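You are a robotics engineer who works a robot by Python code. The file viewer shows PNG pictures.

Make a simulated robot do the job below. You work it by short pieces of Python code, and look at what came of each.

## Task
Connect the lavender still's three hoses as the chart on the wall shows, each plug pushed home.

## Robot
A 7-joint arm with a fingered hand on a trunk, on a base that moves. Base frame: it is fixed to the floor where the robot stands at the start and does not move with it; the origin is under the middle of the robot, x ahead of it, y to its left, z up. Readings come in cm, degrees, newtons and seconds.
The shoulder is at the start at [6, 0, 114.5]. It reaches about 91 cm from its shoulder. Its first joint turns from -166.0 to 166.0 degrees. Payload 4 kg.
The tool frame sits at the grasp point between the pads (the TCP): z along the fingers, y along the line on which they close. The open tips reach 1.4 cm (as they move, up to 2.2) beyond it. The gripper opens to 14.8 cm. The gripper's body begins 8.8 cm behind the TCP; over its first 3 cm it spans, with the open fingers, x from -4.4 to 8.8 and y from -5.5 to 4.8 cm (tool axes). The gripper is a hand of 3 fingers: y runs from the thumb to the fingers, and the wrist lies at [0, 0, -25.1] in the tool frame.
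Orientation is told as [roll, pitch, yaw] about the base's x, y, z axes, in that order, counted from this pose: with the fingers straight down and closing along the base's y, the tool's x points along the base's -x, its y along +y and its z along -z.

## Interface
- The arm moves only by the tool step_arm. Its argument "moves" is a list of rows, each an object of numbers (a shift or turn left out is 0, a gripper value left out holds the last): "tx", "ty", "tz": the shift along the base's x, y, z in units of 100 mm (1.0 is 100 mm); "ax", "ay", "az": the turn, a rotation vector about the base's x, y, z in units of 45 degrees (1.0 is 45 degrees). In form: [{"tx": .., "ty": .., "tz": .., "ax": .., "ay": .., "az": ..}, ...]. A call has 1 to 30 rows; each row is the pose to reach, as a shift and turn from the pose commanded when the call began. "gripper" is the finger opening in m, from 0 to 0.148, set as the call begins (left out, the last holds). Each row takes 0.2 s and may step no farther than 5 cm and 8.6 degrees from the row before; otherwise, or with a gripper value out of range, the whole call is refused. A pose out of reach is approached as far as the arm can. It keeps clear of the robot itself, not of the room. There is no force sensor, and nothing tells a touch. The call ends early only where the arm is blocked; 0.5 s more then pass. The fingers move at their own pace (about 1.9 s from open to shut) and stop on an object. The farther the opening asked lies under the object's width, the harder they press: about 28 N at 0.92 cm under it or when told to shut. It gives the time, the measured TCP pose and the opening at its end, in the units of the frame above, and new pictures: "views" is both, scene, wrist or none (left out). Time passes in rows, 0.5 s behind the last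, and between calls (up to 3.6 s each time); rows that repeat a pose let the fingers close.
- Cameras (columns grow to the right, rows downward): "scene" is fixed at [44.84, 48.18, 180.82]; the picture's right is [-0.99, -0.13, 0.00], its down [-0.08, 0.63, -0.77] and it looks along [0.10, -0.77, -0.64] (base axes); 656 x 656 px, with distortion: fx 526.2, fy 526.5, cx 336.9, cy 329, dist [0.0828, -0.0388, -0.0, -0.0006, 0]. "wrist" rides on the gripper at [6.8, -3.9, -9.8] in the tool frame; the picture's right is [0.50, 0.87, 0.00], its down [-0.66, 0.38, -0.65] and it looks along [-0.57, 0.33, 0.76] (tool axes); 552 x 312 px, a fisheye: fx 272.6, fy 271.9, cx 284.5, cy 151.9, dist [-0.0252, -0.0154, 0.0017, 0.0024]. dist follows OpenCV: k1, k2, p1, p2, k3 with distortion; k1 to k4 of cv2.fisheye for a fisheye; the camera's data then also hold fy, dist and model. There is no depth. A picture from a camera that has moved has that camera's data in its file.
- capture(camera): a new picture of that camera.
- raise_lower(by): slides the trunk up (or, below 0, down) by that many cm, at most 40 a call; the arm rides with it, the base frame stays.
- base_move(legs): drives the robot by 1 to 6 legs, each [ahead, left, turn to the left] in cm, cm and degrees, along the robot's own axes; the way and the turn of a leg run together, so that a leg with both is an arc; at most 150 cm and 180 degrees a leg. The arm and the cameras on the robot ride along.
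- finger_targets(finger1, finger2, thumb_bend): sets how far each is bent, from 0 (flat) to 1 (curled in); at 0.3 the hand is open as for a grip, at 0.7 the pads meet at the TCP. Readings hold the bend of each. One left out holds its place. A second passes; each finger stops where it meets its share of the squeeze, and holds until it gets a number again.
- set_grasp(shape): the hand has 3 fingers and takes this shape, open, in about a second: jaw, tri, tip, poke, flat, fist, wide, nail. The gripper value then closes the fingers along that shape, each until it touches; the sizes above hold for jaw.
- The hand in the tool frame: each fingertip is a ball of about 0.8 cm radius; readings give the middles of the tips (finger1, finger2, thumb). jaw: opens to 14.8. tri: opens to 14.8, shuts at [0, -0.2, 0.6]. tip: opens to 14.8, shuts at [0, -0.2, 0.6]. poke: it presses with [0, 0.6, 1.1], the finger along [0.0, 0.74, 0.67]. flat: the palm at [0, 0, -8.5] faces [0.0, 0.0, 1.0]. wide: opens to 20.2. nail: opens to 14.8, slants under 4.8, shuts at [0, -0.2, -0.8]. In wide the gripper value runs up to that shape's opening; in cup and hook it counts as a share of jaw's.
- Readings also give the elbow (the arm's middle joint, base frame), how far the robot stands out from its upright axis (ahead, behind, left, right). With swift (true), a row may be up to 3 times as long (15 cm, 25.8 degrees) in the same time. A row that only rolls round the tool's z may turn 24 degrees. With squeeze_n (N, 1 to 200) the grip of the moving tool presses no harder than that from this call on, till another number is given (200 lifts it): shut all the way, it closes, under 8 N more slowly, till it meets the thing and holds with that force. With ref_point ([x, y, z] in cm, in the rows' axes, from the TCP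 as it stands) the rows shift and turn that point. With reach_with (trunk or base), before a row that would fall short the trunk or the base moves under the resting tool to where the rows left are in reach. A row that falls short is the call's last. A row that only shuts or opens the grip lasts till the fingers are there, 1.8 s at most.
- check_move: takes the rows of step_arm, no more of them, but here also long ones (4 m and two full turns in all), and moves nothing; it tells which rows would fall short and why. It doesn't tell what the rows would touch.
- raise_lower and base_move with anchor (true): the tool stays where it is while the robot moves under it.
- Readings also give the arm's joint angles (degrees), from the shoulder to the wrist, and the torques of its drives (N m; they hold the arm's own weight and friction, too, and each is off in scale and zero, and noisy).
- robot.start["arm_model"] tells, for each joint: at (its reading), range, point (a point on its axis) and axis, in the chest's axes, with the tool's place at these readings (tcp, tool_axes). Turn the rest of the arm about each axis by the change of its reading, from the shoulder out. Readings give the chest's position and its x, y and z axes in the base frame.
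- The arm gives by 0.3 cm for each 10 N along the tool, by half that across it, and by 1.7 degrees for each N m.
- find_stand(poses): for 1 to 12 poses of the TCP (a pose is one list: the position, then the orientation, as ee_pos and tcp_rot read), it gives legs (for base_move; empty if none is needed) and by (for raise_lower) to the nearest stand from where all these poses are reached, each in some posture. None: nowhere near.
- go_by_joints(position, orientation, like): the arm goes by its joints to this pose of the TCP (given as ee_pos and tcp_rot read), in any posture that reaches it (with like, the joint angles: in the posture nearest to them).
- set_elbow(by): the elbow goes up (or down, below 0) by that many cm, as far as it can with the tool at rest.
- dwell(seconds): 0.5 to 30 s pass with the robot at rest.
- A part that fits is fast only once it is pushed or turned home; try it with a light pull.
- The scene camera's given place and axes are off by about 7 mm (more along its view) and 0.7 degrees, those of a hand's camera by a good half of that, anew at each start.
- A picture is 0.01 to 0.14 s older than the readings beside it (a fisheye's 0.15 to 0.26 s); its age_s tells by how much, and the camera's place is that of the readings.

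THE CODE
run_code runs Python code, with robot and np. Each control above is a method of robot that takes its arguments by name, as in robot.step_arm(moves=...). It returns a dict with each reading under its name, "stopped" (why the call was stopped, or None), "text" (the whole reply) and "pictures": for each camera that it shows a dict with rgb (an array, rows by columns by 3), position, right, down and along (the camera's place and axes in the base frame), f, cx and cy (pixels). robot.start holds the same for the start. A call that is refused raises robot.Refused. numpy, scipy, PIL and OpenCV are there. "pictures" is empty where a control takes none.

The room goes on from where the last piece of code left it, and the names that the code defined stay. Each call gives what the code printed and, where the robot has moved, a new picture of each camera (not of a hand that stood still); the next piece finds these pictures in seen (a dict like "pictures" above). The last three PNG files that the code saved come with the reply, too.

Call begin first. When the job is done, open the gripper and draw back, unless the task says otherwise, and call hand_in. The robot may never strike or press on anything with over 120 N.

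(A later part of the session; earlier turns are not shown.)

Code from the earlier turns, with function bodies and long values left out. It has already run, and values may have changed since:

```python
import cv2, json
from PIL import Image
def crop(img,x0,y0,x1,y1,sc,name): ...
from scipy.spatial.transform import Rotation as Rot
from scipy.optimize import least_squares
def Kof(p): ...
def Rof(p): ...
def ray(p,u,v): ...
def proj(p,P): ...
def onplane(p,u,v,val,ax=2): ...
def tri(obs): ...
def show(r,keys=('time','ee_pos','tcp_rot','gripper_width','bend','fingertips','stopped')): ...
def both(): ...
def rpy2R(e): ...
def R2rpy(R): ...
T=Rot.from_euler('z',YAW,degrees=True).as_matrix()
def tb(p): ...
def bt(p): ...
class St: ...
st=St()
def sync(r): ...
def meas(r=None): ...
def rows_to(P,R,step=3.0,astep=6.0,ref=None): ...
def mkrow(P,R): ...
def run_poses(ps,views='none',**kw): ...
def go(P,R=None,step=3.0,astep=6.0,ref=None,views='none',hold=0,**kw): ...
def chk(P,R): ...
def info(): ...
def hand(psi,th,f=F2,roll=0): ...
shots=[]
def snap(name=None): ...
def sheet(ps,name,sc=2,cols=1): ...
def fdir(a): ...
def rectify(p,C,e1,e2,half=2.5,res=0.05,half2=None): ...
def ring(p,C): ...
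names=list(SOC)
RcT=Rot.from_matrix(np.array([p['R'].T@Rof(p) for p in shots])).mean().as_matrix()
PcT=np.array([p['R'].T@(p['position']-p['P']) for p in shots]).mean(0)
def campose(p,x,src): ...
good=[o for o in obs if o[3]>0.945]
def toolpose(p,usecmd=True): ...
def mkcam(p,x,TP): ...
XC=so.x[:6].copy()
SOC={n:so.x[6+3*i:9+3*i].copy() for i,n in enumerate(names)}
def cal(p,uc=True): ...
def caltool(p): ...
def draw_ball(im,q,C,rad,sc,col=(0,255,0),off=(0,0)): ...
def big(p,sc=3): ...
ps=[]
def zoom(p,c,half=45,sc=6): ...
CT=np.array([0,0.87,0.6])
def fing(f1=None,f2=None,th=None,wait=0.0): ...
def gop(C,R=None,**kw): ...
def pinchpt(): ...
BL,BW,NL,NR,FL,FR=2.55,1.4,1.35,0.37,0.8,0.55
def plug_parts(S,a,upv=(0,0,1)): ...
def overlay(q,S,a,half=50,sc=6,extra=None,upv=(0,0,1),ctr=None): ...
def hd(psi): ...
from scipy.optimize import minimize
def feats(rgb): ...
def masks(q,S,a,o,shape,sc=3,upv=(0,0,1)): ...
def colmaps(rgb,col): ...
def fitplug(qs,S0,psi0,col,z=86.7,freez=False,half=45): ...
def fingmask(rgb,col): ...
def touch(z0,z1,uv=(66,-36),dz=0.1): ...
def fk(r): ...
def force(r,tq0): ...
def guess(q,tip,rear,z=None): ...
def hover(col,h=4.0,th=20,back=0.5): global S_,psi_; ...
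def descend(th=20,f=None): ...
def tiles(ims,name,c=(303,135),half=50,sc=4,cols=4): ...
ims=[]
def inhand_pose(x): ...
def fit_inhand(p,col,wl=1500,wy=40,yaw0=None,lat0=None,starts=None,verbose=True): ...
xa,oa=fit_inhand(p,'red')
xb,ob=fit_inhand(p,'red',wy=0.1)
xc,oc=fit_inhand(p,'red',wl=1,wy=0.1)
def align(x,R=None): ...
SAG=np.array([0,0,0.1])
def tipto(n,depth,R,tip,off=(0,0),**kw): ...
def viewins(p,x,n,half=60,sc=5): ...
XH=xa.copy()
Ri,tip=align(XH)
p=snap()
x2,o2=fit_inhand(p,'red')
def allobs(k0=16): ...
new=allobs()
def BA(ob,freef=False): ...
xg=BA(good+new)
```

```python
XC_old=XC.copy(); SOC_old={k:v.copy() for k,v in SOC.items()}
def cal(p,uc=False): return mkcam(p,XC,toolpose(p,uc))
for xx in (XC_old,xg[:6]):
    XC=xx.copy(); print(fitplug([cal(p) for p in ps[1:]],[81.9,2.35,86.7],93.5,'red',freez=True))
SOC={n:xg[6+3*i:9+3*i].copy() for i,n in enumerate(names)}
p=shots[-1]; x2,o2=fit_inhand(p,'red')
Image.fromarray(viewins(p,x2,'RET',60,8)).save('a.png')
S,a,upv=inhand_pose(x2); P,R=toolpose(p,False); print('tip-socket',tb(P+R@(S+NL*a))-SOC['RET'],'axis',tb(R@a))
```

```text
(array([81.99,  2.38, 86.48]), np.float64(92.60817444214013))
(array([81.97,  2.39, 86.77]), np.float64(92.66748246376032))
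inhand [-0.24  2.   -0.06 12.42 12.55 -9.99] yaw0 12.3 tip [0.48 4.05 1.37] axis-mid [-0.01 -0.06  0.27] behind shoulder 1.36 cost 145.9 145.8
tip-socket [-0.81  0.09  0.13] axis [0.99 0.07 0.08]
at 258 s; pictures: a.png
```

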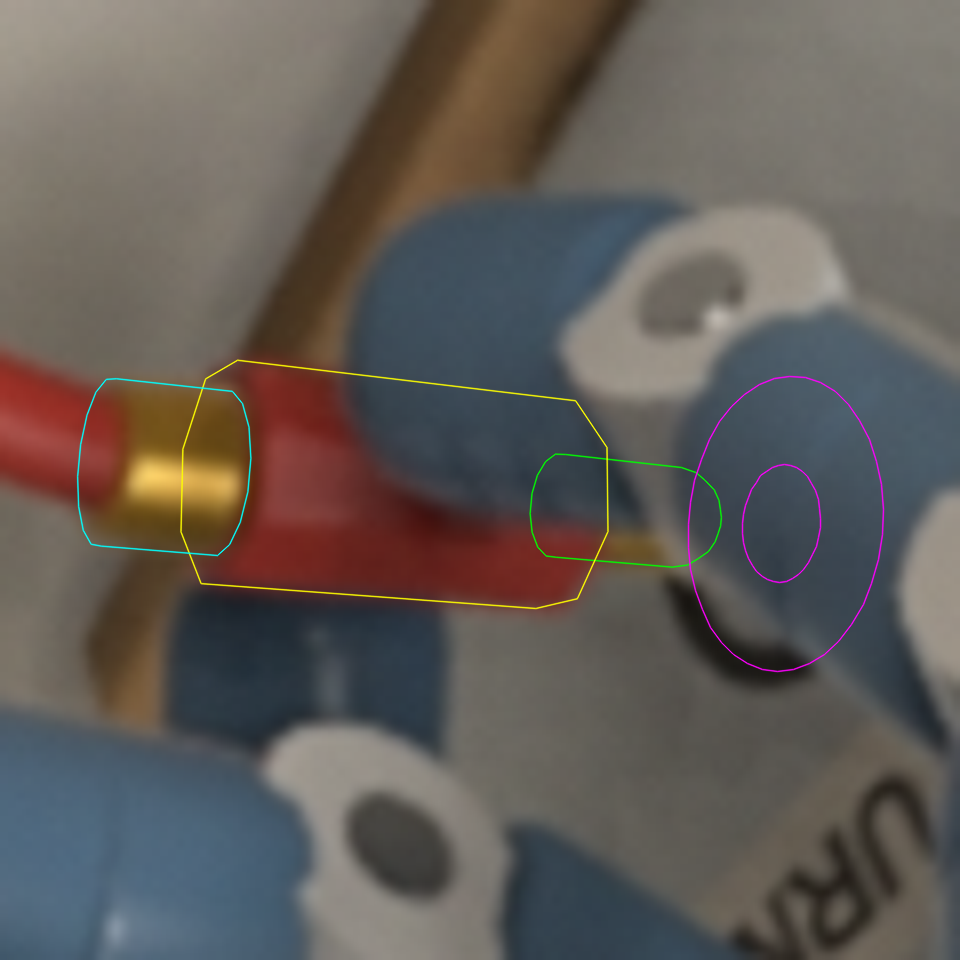

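```python
def rel(d,**kw): return go(st.P+bt(d),**kw)
def state(p,x,n):
    S,a,upv=inhand_pose(x); P,R=toolpose(p,False); return tb(P+R@(S+NL*a))-SOC[n],tb(R@a)
def advance(n,steps,x,tq0,fmax=6,d=(0.2,0,0)):
    out=[]
    for k in range(steps):
        rel(d,hold=1); p=snap(); F=force(st.r,tq0); out.append(p)
        print(k,'tip',state(p,x,n)[0],'F',F.round(1),'err',tb(meas()[0]-st.P),np.array(st.r['fingertips'])[:2].ravel())
        if -F[0]>fmax: break
    return out
rel([0.2,-0.1,-0.12],hold=1); tq=[st.r['joint torques']]; rel([0.2,0,0],hold=1); tq.append(st.r['joint torques']); tq0=np.mean(tq,0)
out=[snap()]+advance('RET',5,x2,tq0,4)
tiles(out,'a.png',c=(320,145),half=55,sc=5,cols=3)
```

```text
0 tip [-0.1   0.02  0.1 ] F [ 0.2 -0.1 -0. ] err [ 0.12 -0.06 -0.13] [ 1.15  1.25  0.46 -1.33  1.78  0.6 ]
1 tip [0.09 0.04 0.03] F [-0.2  0.   0.1] err [-0.04 -0.01 -0.18] [ 1.15  1.25  0.46 -1.38  1.72  0.63]
2 tip [0.25 0.03 0.02] F [-1.2 -0.1 -1.2] err [-0.07 -0.03 -0.18] [ 1.09  1.11  0.52 -1.38  1.72  0.63]
3 tip [ 0.47 -0.02  0.06] F [-2.4 -0.5 -1.1] err [ 0.08 -0.15 -0.09] [ 1.05  0.98  0.41 -1.38  1.72  0.63]
4 tip [0.53 0.03 0.12] F [-4.2 -0.6 -0.5] err [-0.15 -0.06 -0.16] [ 1.05  0.98  0.41 -1.47  1.67  0.63]
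at 265 s; pictures: scene, wrist, a.png
```

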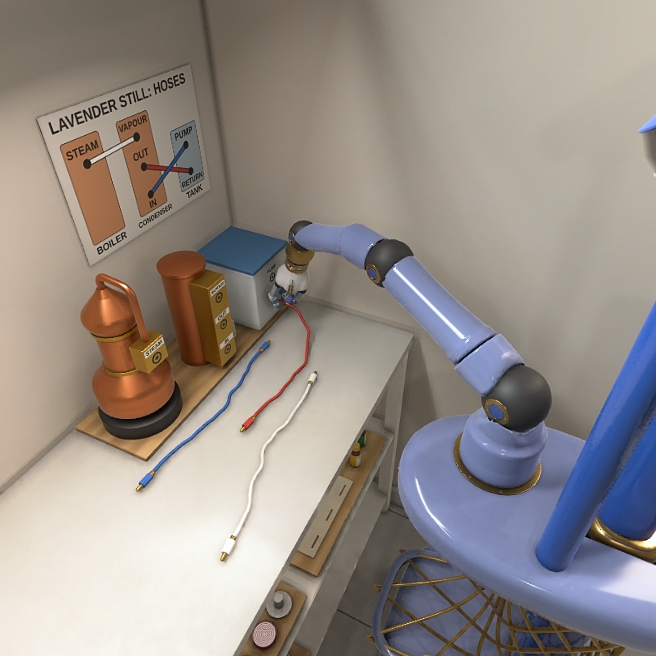

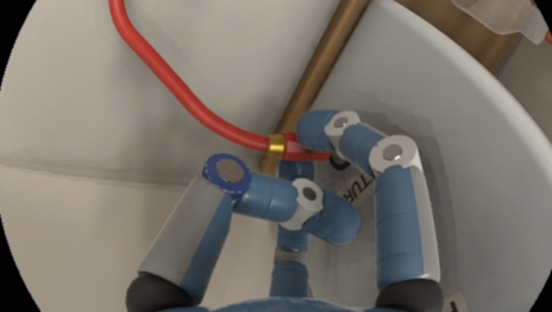

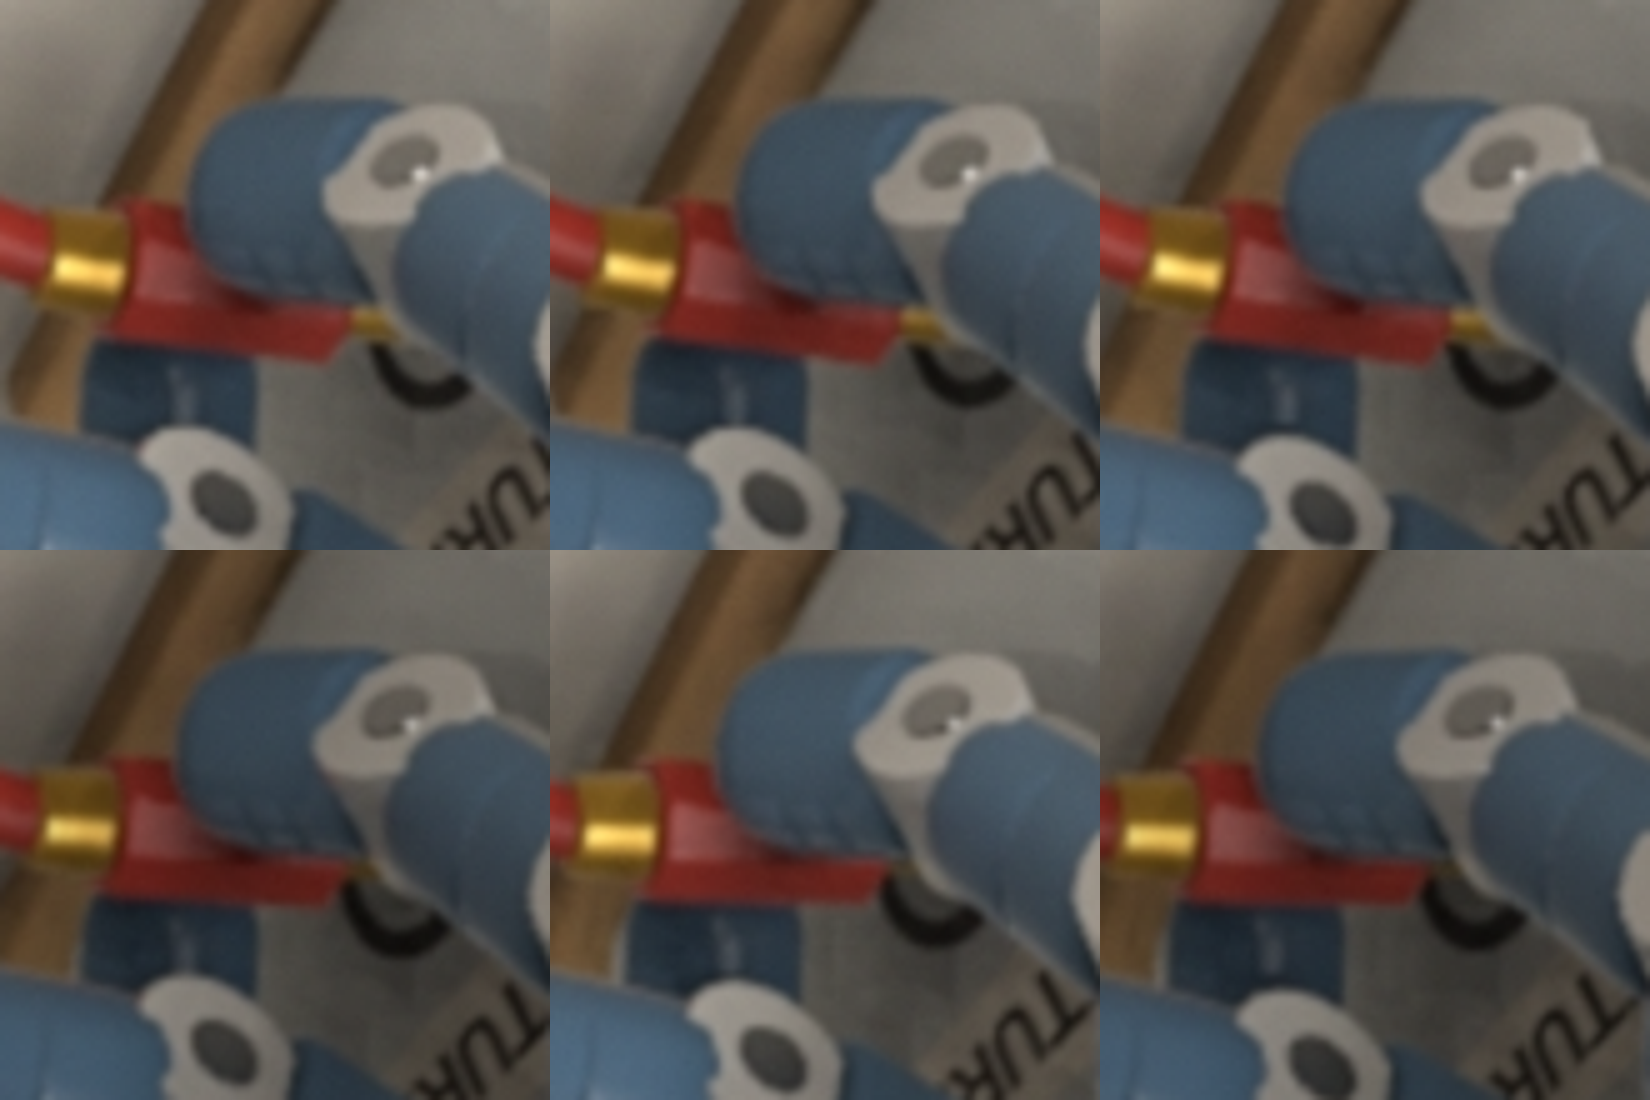

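```python
def ringpart(p,n,dbg=False):
    q=cal(p); im,uv=rectify(q,SOC[n],[0,-1,0],[0,0,-1],2.2)
    f=im.astype(np.float32); g=f.mean(2); gg=np.arange(-2.2,2.2001,0.05); A,B=np.meshgrid(gg,gg)
    s=f.sum(2)+15; rg=(f[...,0]-f[...,1])/s; gb=(f[...,1]-f[...,2])/s
    if n in('RET','PUMP'): ok=(abs(rg)<0.05)&(gb>-0.005)&(gb<0.07)
    else: ok=(rg>0.01)&(rg<0.17)&(gb>0.02)
    ok=cv2.erode(ok.astype(np.uint8),np.ones((5,5),np.uint8))>0
    bg=np.percentile(g[ok&(np.hypot(A,B)<1.8)],60); ok&=g<bg*1.35
    def cost(c):
        r=np.hypot(A-c[0],B-c[1]); m=1/(1+np.exp((abs(r-1.125)-0.175)/0.045)); sel=ok&(np.hypot(A,B)<1.75)&(np.hypot(A,B)>0.6)
        X=np.stack([m[sel],np.ones(sel.sum()),A[sel],B[sel]],1); co=np.linalg.lstsq(X,g[sel],rcond=None)[0]
        return ((X@co-g[sel])**2).mean()+(1e4 if co[0]>0 else 0)
    best=min((minimize(cost,c0,method='Nelder-Mead',options=dict(initial_simplex=np.vstack([c0,np.array(c0)+0.1*np.eye(2)]))) for c0 in [(0,0),(.2,0),(-.2,0),(0,.2),(0,-.2)]),key=lambda s:s.fun)
    c=best.x; X=SOC[n]+np.array([0,-c[0],-c[1]])
    im=cv2.resize(im,None,fx=4,fy=4,interpolation=cv2.INTER_CUBIC); cv2.circle(im,(int((c[0]+2.2)*80+1.5),int((c[1]+2.2)*80+1.5)),90,(255,0,255),1)
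    return X,im
tl=[];tl2=[]
for p in (out[2],out[3],out[5]):
    x,o=fit_inhand(p,'red',wy=15); X,im=ringpart(p,'RET'); t,a=state(p,x,'RET'); print('   tip',t,'axis',a,'ring',X-SOC['RET'],'tip-ring',t-(X-SOC['RET'])); tl.append(viewins(p,x,'RET',54,5)); tl2.append(im)
Image.fromarray(np.hstack(tl)).save('a.png'); Image.fromarray(np.hstack(tl2)).save('b.png')
```

```text
inhand [ -0.22   1.96  -0.03  11.13   9.44 -36.75] yaw0 11.2 tip [0.42 4.07 1.17] axis-mid [ 0.01 -0.03  0.19] behind shoulder 1.35 cost 169.3 169.0
   tip [ 0.05 -0.01  0.22] axis [0.99 0.04 0.14] ring [ 0.   -0.11 -0.13] tip-ring [0.05 0.1  0.36]
inhand [-0.3   1.97 -0.08 15.46 10.65 68.82] yaw0 13.9 tip [0.58 4.   1.27] axis-mid [-0.01 -0.03  0.2 ] behind shoulder 1.41 cost 188.6 188.0
   tip [0.19 0.14 0.1 ] axis [0.99 0.12 0.11] ring [ 0.   -0.01 -0.07] tip-ring [0.19 0.15 0.17]
inhand [-0.34  1.79 -0.09 16.36 10.31 11.87] yaw0 16.0 tip [0.54 3.82 1.22] axis-mid [-0.01 -0.04  0.24] behind shoulder 1.34 cost 299.5 299.5
   tip [0.29 0.13 0.19] axis [0.98 0.13 0.12] ring [ 0.   -0.02 -0.09] tip-ring [0.29 0.15 0.27]
at 265 s; pictures: a.png, b.png
```

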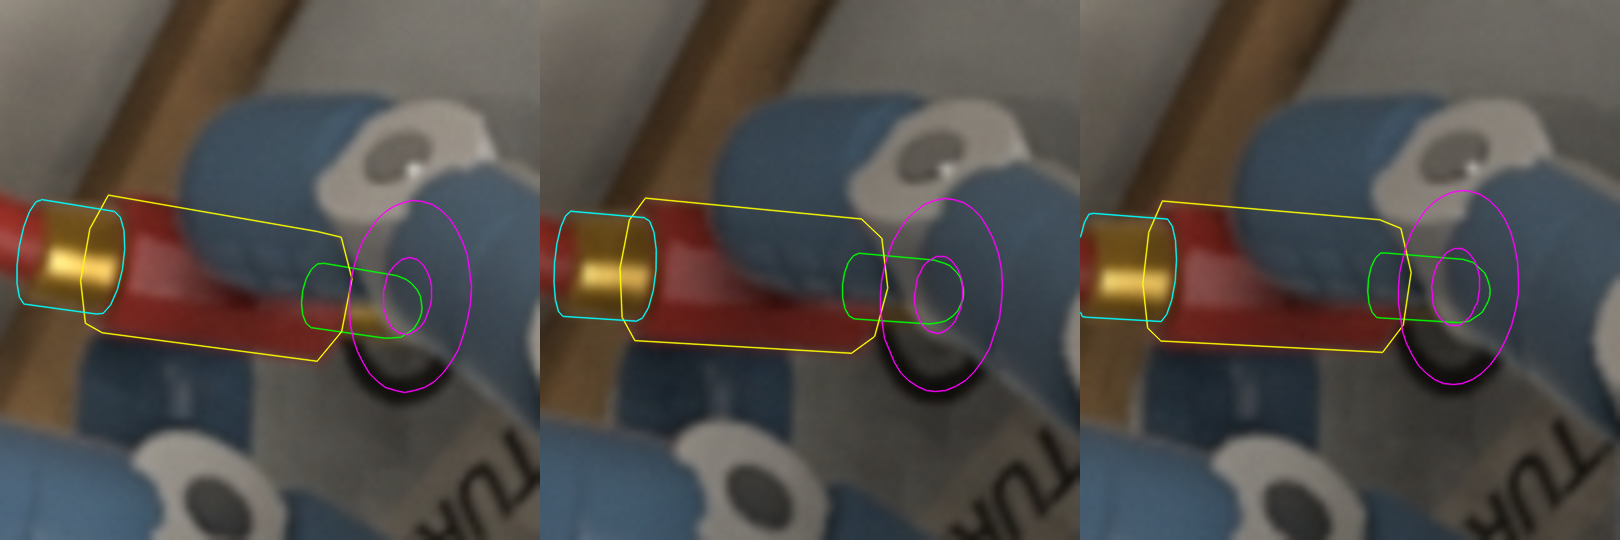

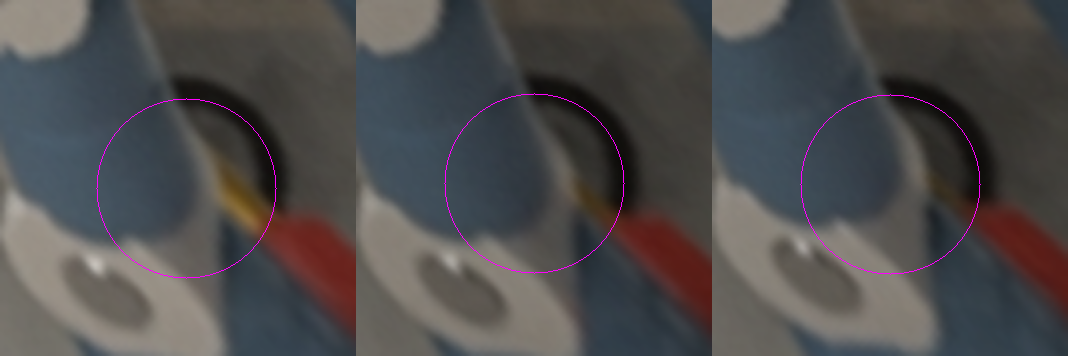

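```python
out=advance('RET',2,x2,tq0,8,d=(0,0.12,0.1))+advance('RET',4,x2,tq0,8,d=(0.15,0.02,0))
tiles(out,'a.png',c=(315,145),half=55,sc=5,cols=3)
```

```text
0 tip [0.57 0.11 0.23] F [-3.2 -0.9 -1.3] err [-0.14 -0.06 -0.06] [ 1.05  0.98  0.41 -1.47  1.67  0.63]
1 tip [0.66 0.18 0.34] F [-2.3 -1.3 -1.6] err [ 0.05 -0.17 -0.09] [ 1.05  0.98  0.41 -1.47  1.67  0.63]
0 tip [0.73 0.16 0.37] F [-4.2 -1.1 -1. ] err [-0.05 -0.14 -0.01] [ 1.05  0.98  0.41 -1.53  1.5   0.74]
1 tip [0.77 0.17 0.39] F [-5.2 -1.  -0.9] err [-0.16 -0.14  0.01] [ 0.97  0.92  0.43 -1.65  1.48  0.69]
2 tip [1.03 0.35 0.29] F [-4.6 -1.3 -0.9] err [-0.09 -0.09 -0.08] [ 0.97  0.92  0.43 -1.59  1.36  0.71]
3 tip [1.09 0.24 0.23] F [-5.6 -0.9 -1. ] err [-0.21 -0.14 -0.16] [ 0.97  0.92  0.43 -1.59  1.36  0.71]
at 269 s; pictures: scene, wrist, a.png
```

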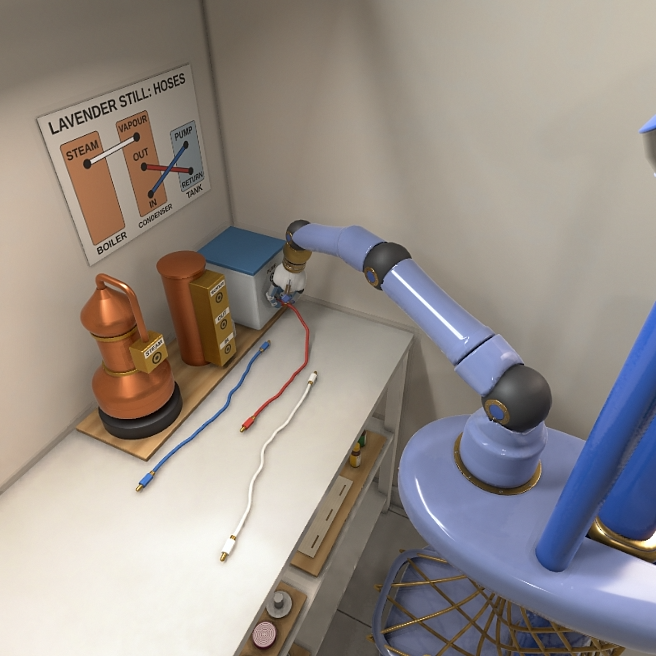

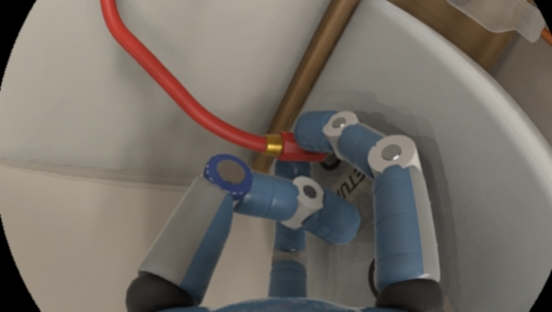

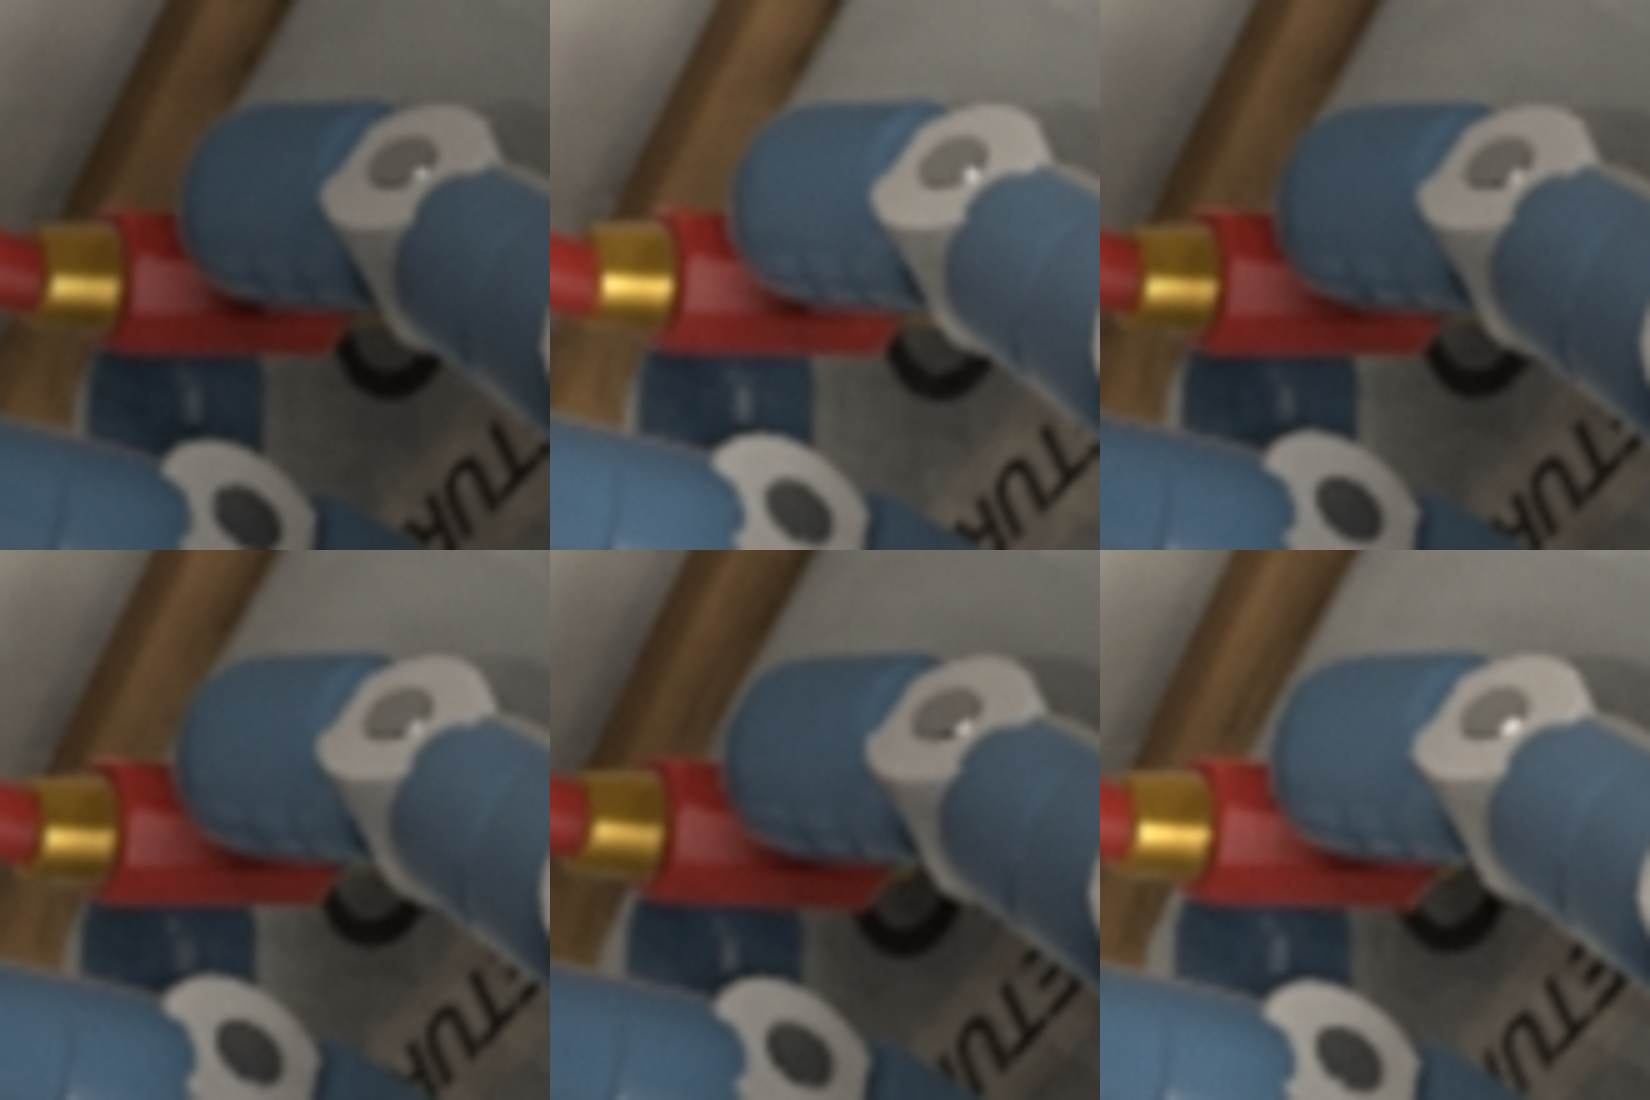

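```python
q=caltool(out[-1]); o,d=ray(q,392,153); nn=np.array([0.5,-0.866,0]); pip=o+d*(0.85-o@nn)/(d@nn)-0.85*nn; P,R=meas(); print('pip',pip,tb(P+R@pip))
def tilt(dth,dpsi=0):
    tp=np.array(st.r['fingertips']); mid=(tp[0]+tp[1])/2; M=st.P+st.R@mid
    Rn=Rot.from_rotvec(np.array([0,0,np.radians(dpsi)])).as_matrix()@Rot.from_rotvec(bt([0,-np.radians(dth),0])).as_matrix()@st.R
    return go(M-Rn@mid,Rn,astep=1.5,ref=mid,hold=1)
rel([-0.35,0,0],hold=1); tilt(9); p0=snap(); print(st.r['fingertips'],force(st.r,tq0)); tq1=np.array(st.r['joint torques'])
P,R=meas(); print('pip',tb(P+R@pip))
out=[p0]+advance('RET',5,x2,tq1,9,d=(0.17,0.0,0))
tiles(out,'a.png',c=(315,145),half=55,sc=5,cols=3)
```

```text
pip [ 3.96  2.29 -4.15] [ 91.98 -36.2   97.48]
[[0.99, 1.14, 0.39], [-1.67, 1.61, 0.74], [-0.03, 2.85, -4.08]] [-2.51 -0.45 -0.94]
pip [ 91.14 -36.03  97.39]
0 tip [1.   0.31 0.78] F [-2.1 -0.4  0. ] err [-0.05 -0.08 -0.03] [ 0.89  0.98  0.35 -1.64  1.49  0.67]
1 tip [0.97 0.24 0.66] F [-3.4 -0.   0.7] err [-0.2  -0.14 -0.19] [ 0.89  0.98  0.35 -1.64  1.49  0.67]
2 tip [1.1  0.25 0.71] F [-4.6 -0.2  0.8] err [-0.26 -0.16 -0.11] [ 0.84  0.9   0.35 -1.59  1.47  0.63]
3 tip [1.24 0.17 0.84] F [-5.4  0.6  0.8] err [-0.28 -0.22  0.03] [ 0.92  0.84  0.24 -1.59  1.35  0.6 ]
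4 tip [1.47 0.22 0.81] F [-7.1  0.7  1.4] err [-0.23 -0.16 -0.02] [ 0.95  0.66  0.33 -1.65  1.26  0.61]
at 274 s; pictures: scene, wrist, a.png
```

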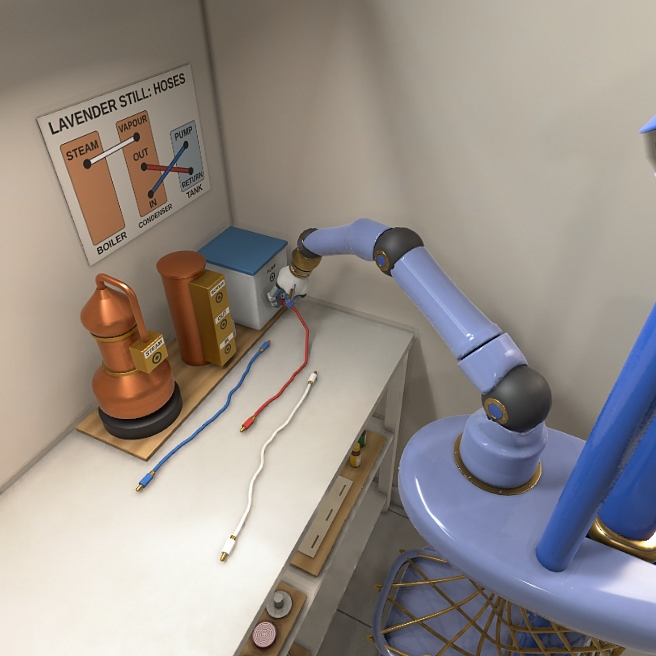

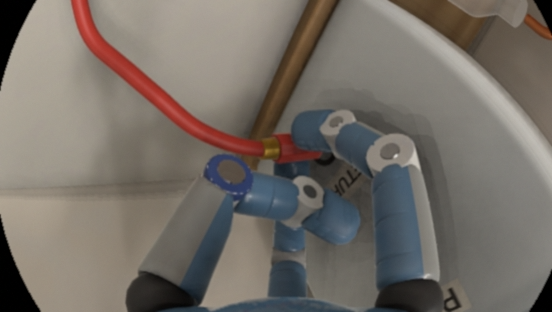

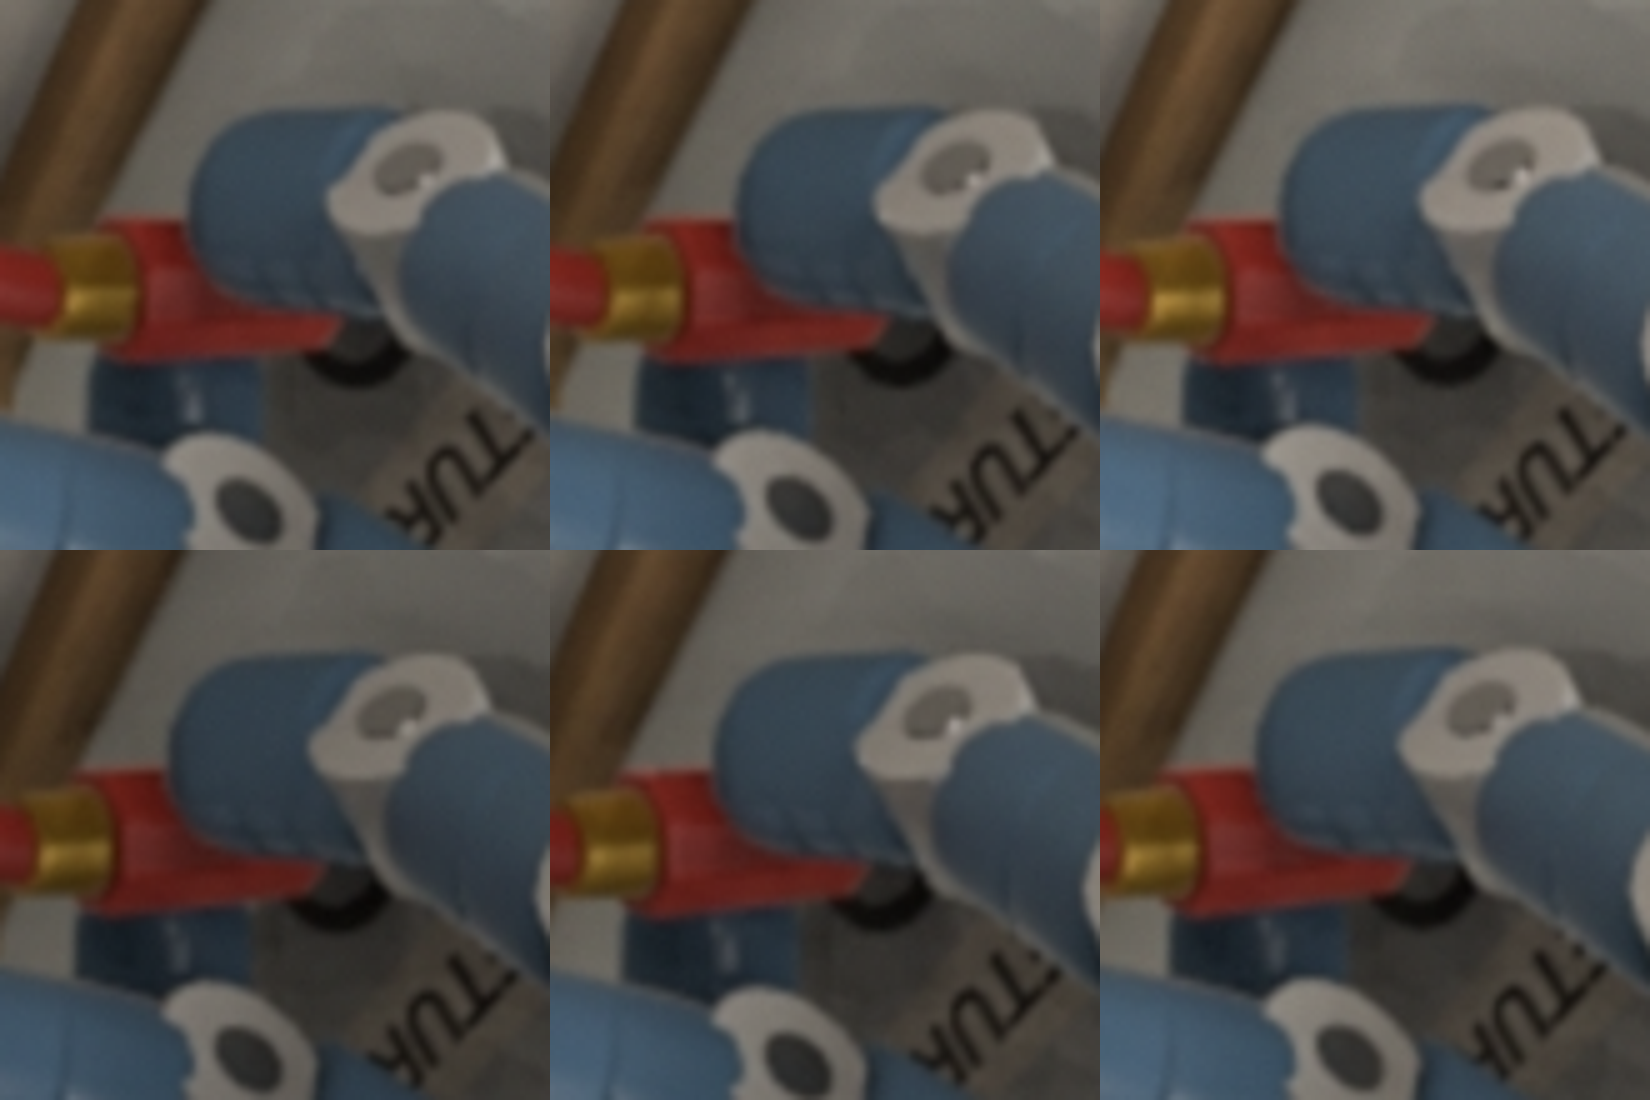

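```python
def ringpart(p,n):
    q=cal(p); im,uv=rectify(q,SOC[n],[0,-1,0],[0,0,-1],2.2)
    f=im.astype(np.float32); g=cv2.GaussianBlur(f.mean(2),(0,0),1.0); gg=np.arange(-2.2,2.2001,0.05)
    from scipy.ndimage import map_coordinates
    pts=[]
    for ang in np.radians(np.arange(-180,180,4)):
        rr=np.arange(0.6,1.75,0.02); pr=map_coordinates(g,[(rr*np.sin(ang)+2.2)*20,(rr*np.cos(ang)+2.2)*20],order=1)
        i=pr.argmin()
        if 10<=i<len(rr)-13 and pr[i]<0.62*pr[i-10] and pr[i]<0.55*pr[i+12]:
            lv=(pr[i]+min(pr[max(i-14,0):i].max(),pr[i:i+15].max()))/2; w=np.clip(lv-pr,0,None)*(abs(rr-rr[i])<0.3); r=(w*rr).sum()/w.sum()
            c=f[int((r*np.sin(ang)+2.2)*20),int((r*np.cos(ang)+2.2)*20)]
            if c[2]<=c[0]+4 and c[0]<c[1]*1.6+6: pts.append((r*np.cos(ang),r*np.sin(ang)))
    pts=np.array(pts)
    if len(pts)<6: return SOC[n].copy(),cv2.resize(im,None,fx=4,fy=4)
    so=least_squares(lambda c:np.r_[(np.hypot(*(pts-c).T)-1.13)/0.03,c/0.4],[0,0],loss='soft_l1'); c=so.x
    X=SOC[n]+np.array([0,-c[0],-c[1]])
    im=cv2.resize(im,None,fx=4,fy=4,interpolation=cv2.INTER_CUBIC); cv2.circle(im,(int((c[0]+2.2)*80+1.5),int((c[1]+2.2)*80+1.5)),90,(255,0,255),1)
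    for a_,b_ in pts: cv2.circle(im,(int((a_+2.2)*80+1.5),int((b_+2.2)*80+1.5)),1,(0,255,0),-1)
    return X,im
def insock(p,n,col,y0=None):
    x,o=fit_inhand(p,col,wy=10,verbose=False,starts=[[-0.3,1.6,-0.2,1.2,2.0,0],[0,1.6,-0.2,0,2.4,0.4]]); X,im=ringpart(p,n)
    S,a,upv=inhand_pose(x); P,R=toolpose(p,False); Sw=tb(P+R@S)-X; aw=tb(R@a)
    cross=Sw+aw*(-Sw[0]/aw[0]); vd=tb(cal(p)['position'])-X; vd/=np.linalg.norm(vd)
    k=-np.dot(cross[1:],vd[1:])/np.dot(vd[1:],vd[1:])
    print('gap',round(-Sw[0],2),'gap(ray-corrected)',round(-(Sw[0]+k*vd[0]),2),'axis at face',cross[1:],'yaw,pitch',np.degrees(aw[1:]).round(1),'ring',(X-SOC[n])[1:],'x',x)
    return x,viewins(p,x,n,44,4),im
res_=[insock(p,'RET','red') for p in (shots[-13],shots[-7],shots[-6],shots[-1])]
Image.fromarray(np.vstack([np.hstack([r_[1] for r_ in res_]),np.hstack([r_[2][:352,:352] for r_ in res_])])).save('a.png')
```

```text
gap 1.04 gap(ray-corrected) 0.87 axis at face [0.11 0.2 ] yaw,pitch [8.3 6.9] ring [ 0.01 -0.04] x [-0.35  1.79 -0.09  1.71  1.01  0.38]
gap 0.87 gap(ray-corrected) 1.0 axis at face [-0.19 -0.06] yaw,pitch [-4.5 -3.4] ring [-0.06 -0.09] x [-0.34  1.39 -0.05  0.44  2.07  0.32]
gap 0.72 gap(ray-corrected) 0.8 axis at face [-0.16  0.04] yaw,pitch [-2.6  2.5] ring [ 0.03 -0.07] x [-0.43  1.67 -0.07  0.64  2.32  0.19]
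gap 0.66 gap(ray-corrected) 0.74 axis at face [-0.21  0.09] yaw,pitch [-1.9  0.8] ring [0.04 0.03] x [-0.37  1.16 -0.02  0.71  2.51  0.1 ]
at 274 s; pictures: a.png
```

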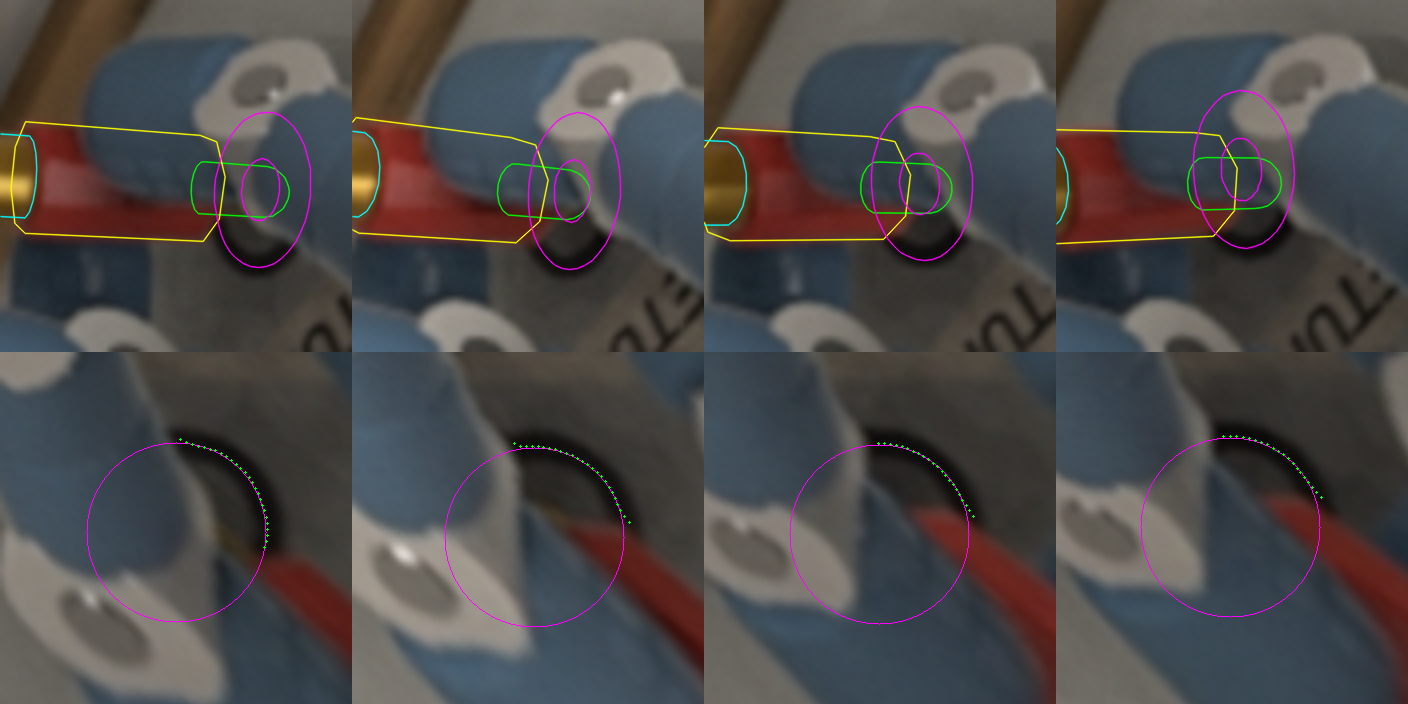

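```python
out=advance('RET',6,x2,tq1,14,d=(0.17,0.0,0))
tiles(out,'a.png',c=(305,145),half=55,sc=5,cols=3)
P,R=meas(); print('pip',tb(P+R@pip), 'tips',tb(P+np.array(st.r['fingertips'])@R.T))
```

```text
0 tip [1.49 0.2  0.75] F [-7.6  0.8  1.6] err [-0.46 -0.21 -0.11] [ 0.88  0.63  0.29 -1.65  1.26  0.61]
1 tip [1.6  0.28 0.69] F [-8.4  0.6  1.8] err [-0.43 -0.15 -0.13] [ 0.74  0.51  0.25 -1.65  1.26  0.61]
2 tip [1.83 0.21 0.83] F [-8.8  0.8  1.5] err [-0.4  -0.13 -0.01] [ 0.77  0.39  0.19 -1.65  1.26  0.61]
3 tip [2.19 0.15 0.95] F [-5.  -0.9  3.4] err [-0.29 -0.23  0.14] [ 1.31  0.47  0.75 -1.39  1.1   0.63]
4 tip [2.36 0.11 0.89] F [-5.7 -2.7  1.8] err [-0.16 -0.33  0.02] [ 1.25  0.4   0.51 -1.33  0.74  0.75]
5 tip [2.38 0.18 0.71] F [-11.3  -1.2   0. ] err [-0.3  -0.3  -0.17] [ 1.16  0.53  0.33 -1.54  0.29  0.82]
pip [ 92.62 -36.35  97.45] tips [[ 92.62 -39.1   92.61]
 [ 92.23 -41.77  92.02]
 [ 92.71 -40.41  97.22]]
at 278 s; pictures: scene, wrist, a.png
```

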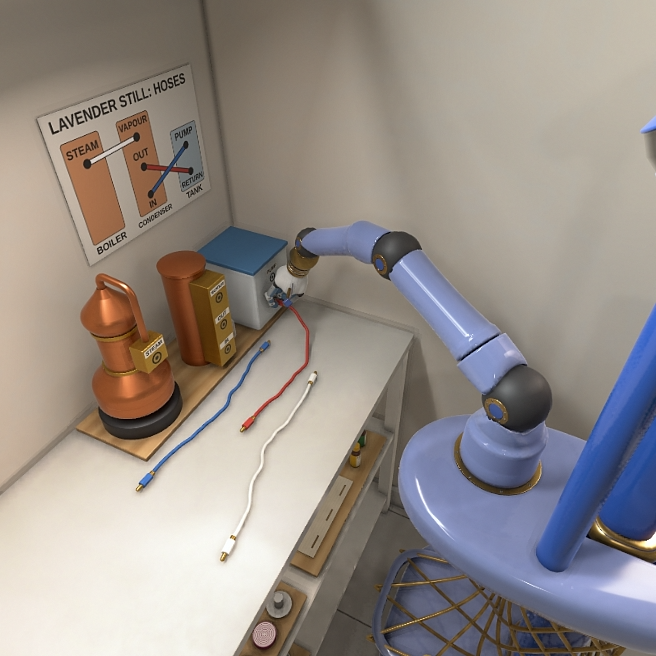

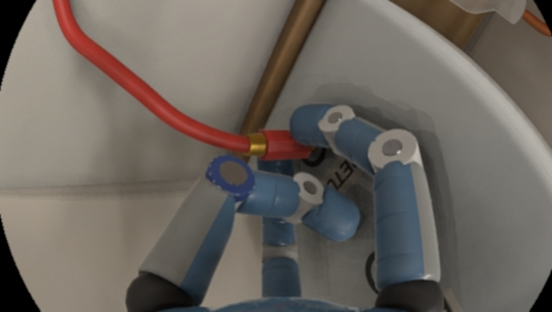

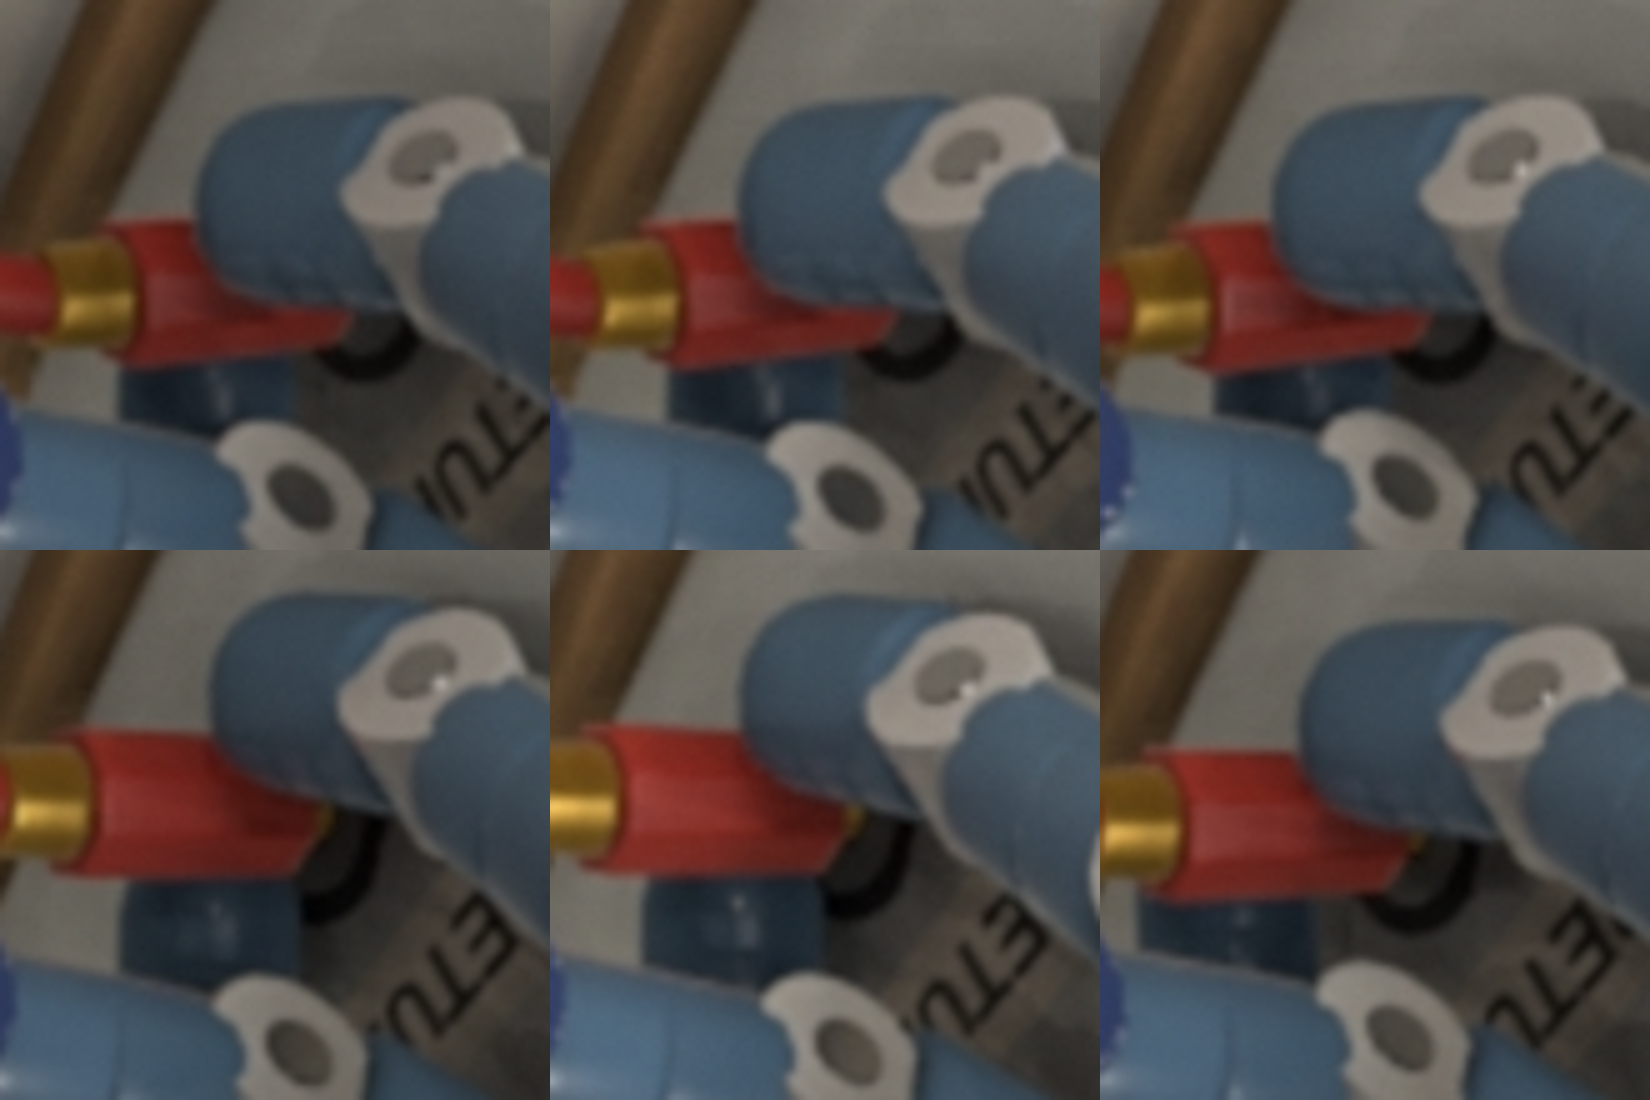

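```python
rel([-0.6,0.1,0],hold=1); i0=snap(); print(force(st.r,tq1))
fing(0.635,0.635); i1=snap()
rel([-0.9,0,0],hold=1); fing(0.58,0.58); i2=snap()
rel([-1.0,0,2.0],step=0.7,hold=2); i3=snap()
tiles([i0,i1,i2,i3],'a.png',c=(305,135),half=60,sc=5,cols=2)
```

```text
[-4.65 -2.34 -0.86]
fing [0.65, 0.63, 1.0] [[1.52, 1.2, 0.19], [-1.93, 0.47, 0.83], [-0.05, 2.82, -3.71]] None
fing [0.58, 0.57, 1.0] [[2.59, 1.7, 0.54], [-2.82, 1.54, 0.63], [-0.05, 2.82, -3.71]] None
at 284 s; pictures: scene, wrist, a.png
```

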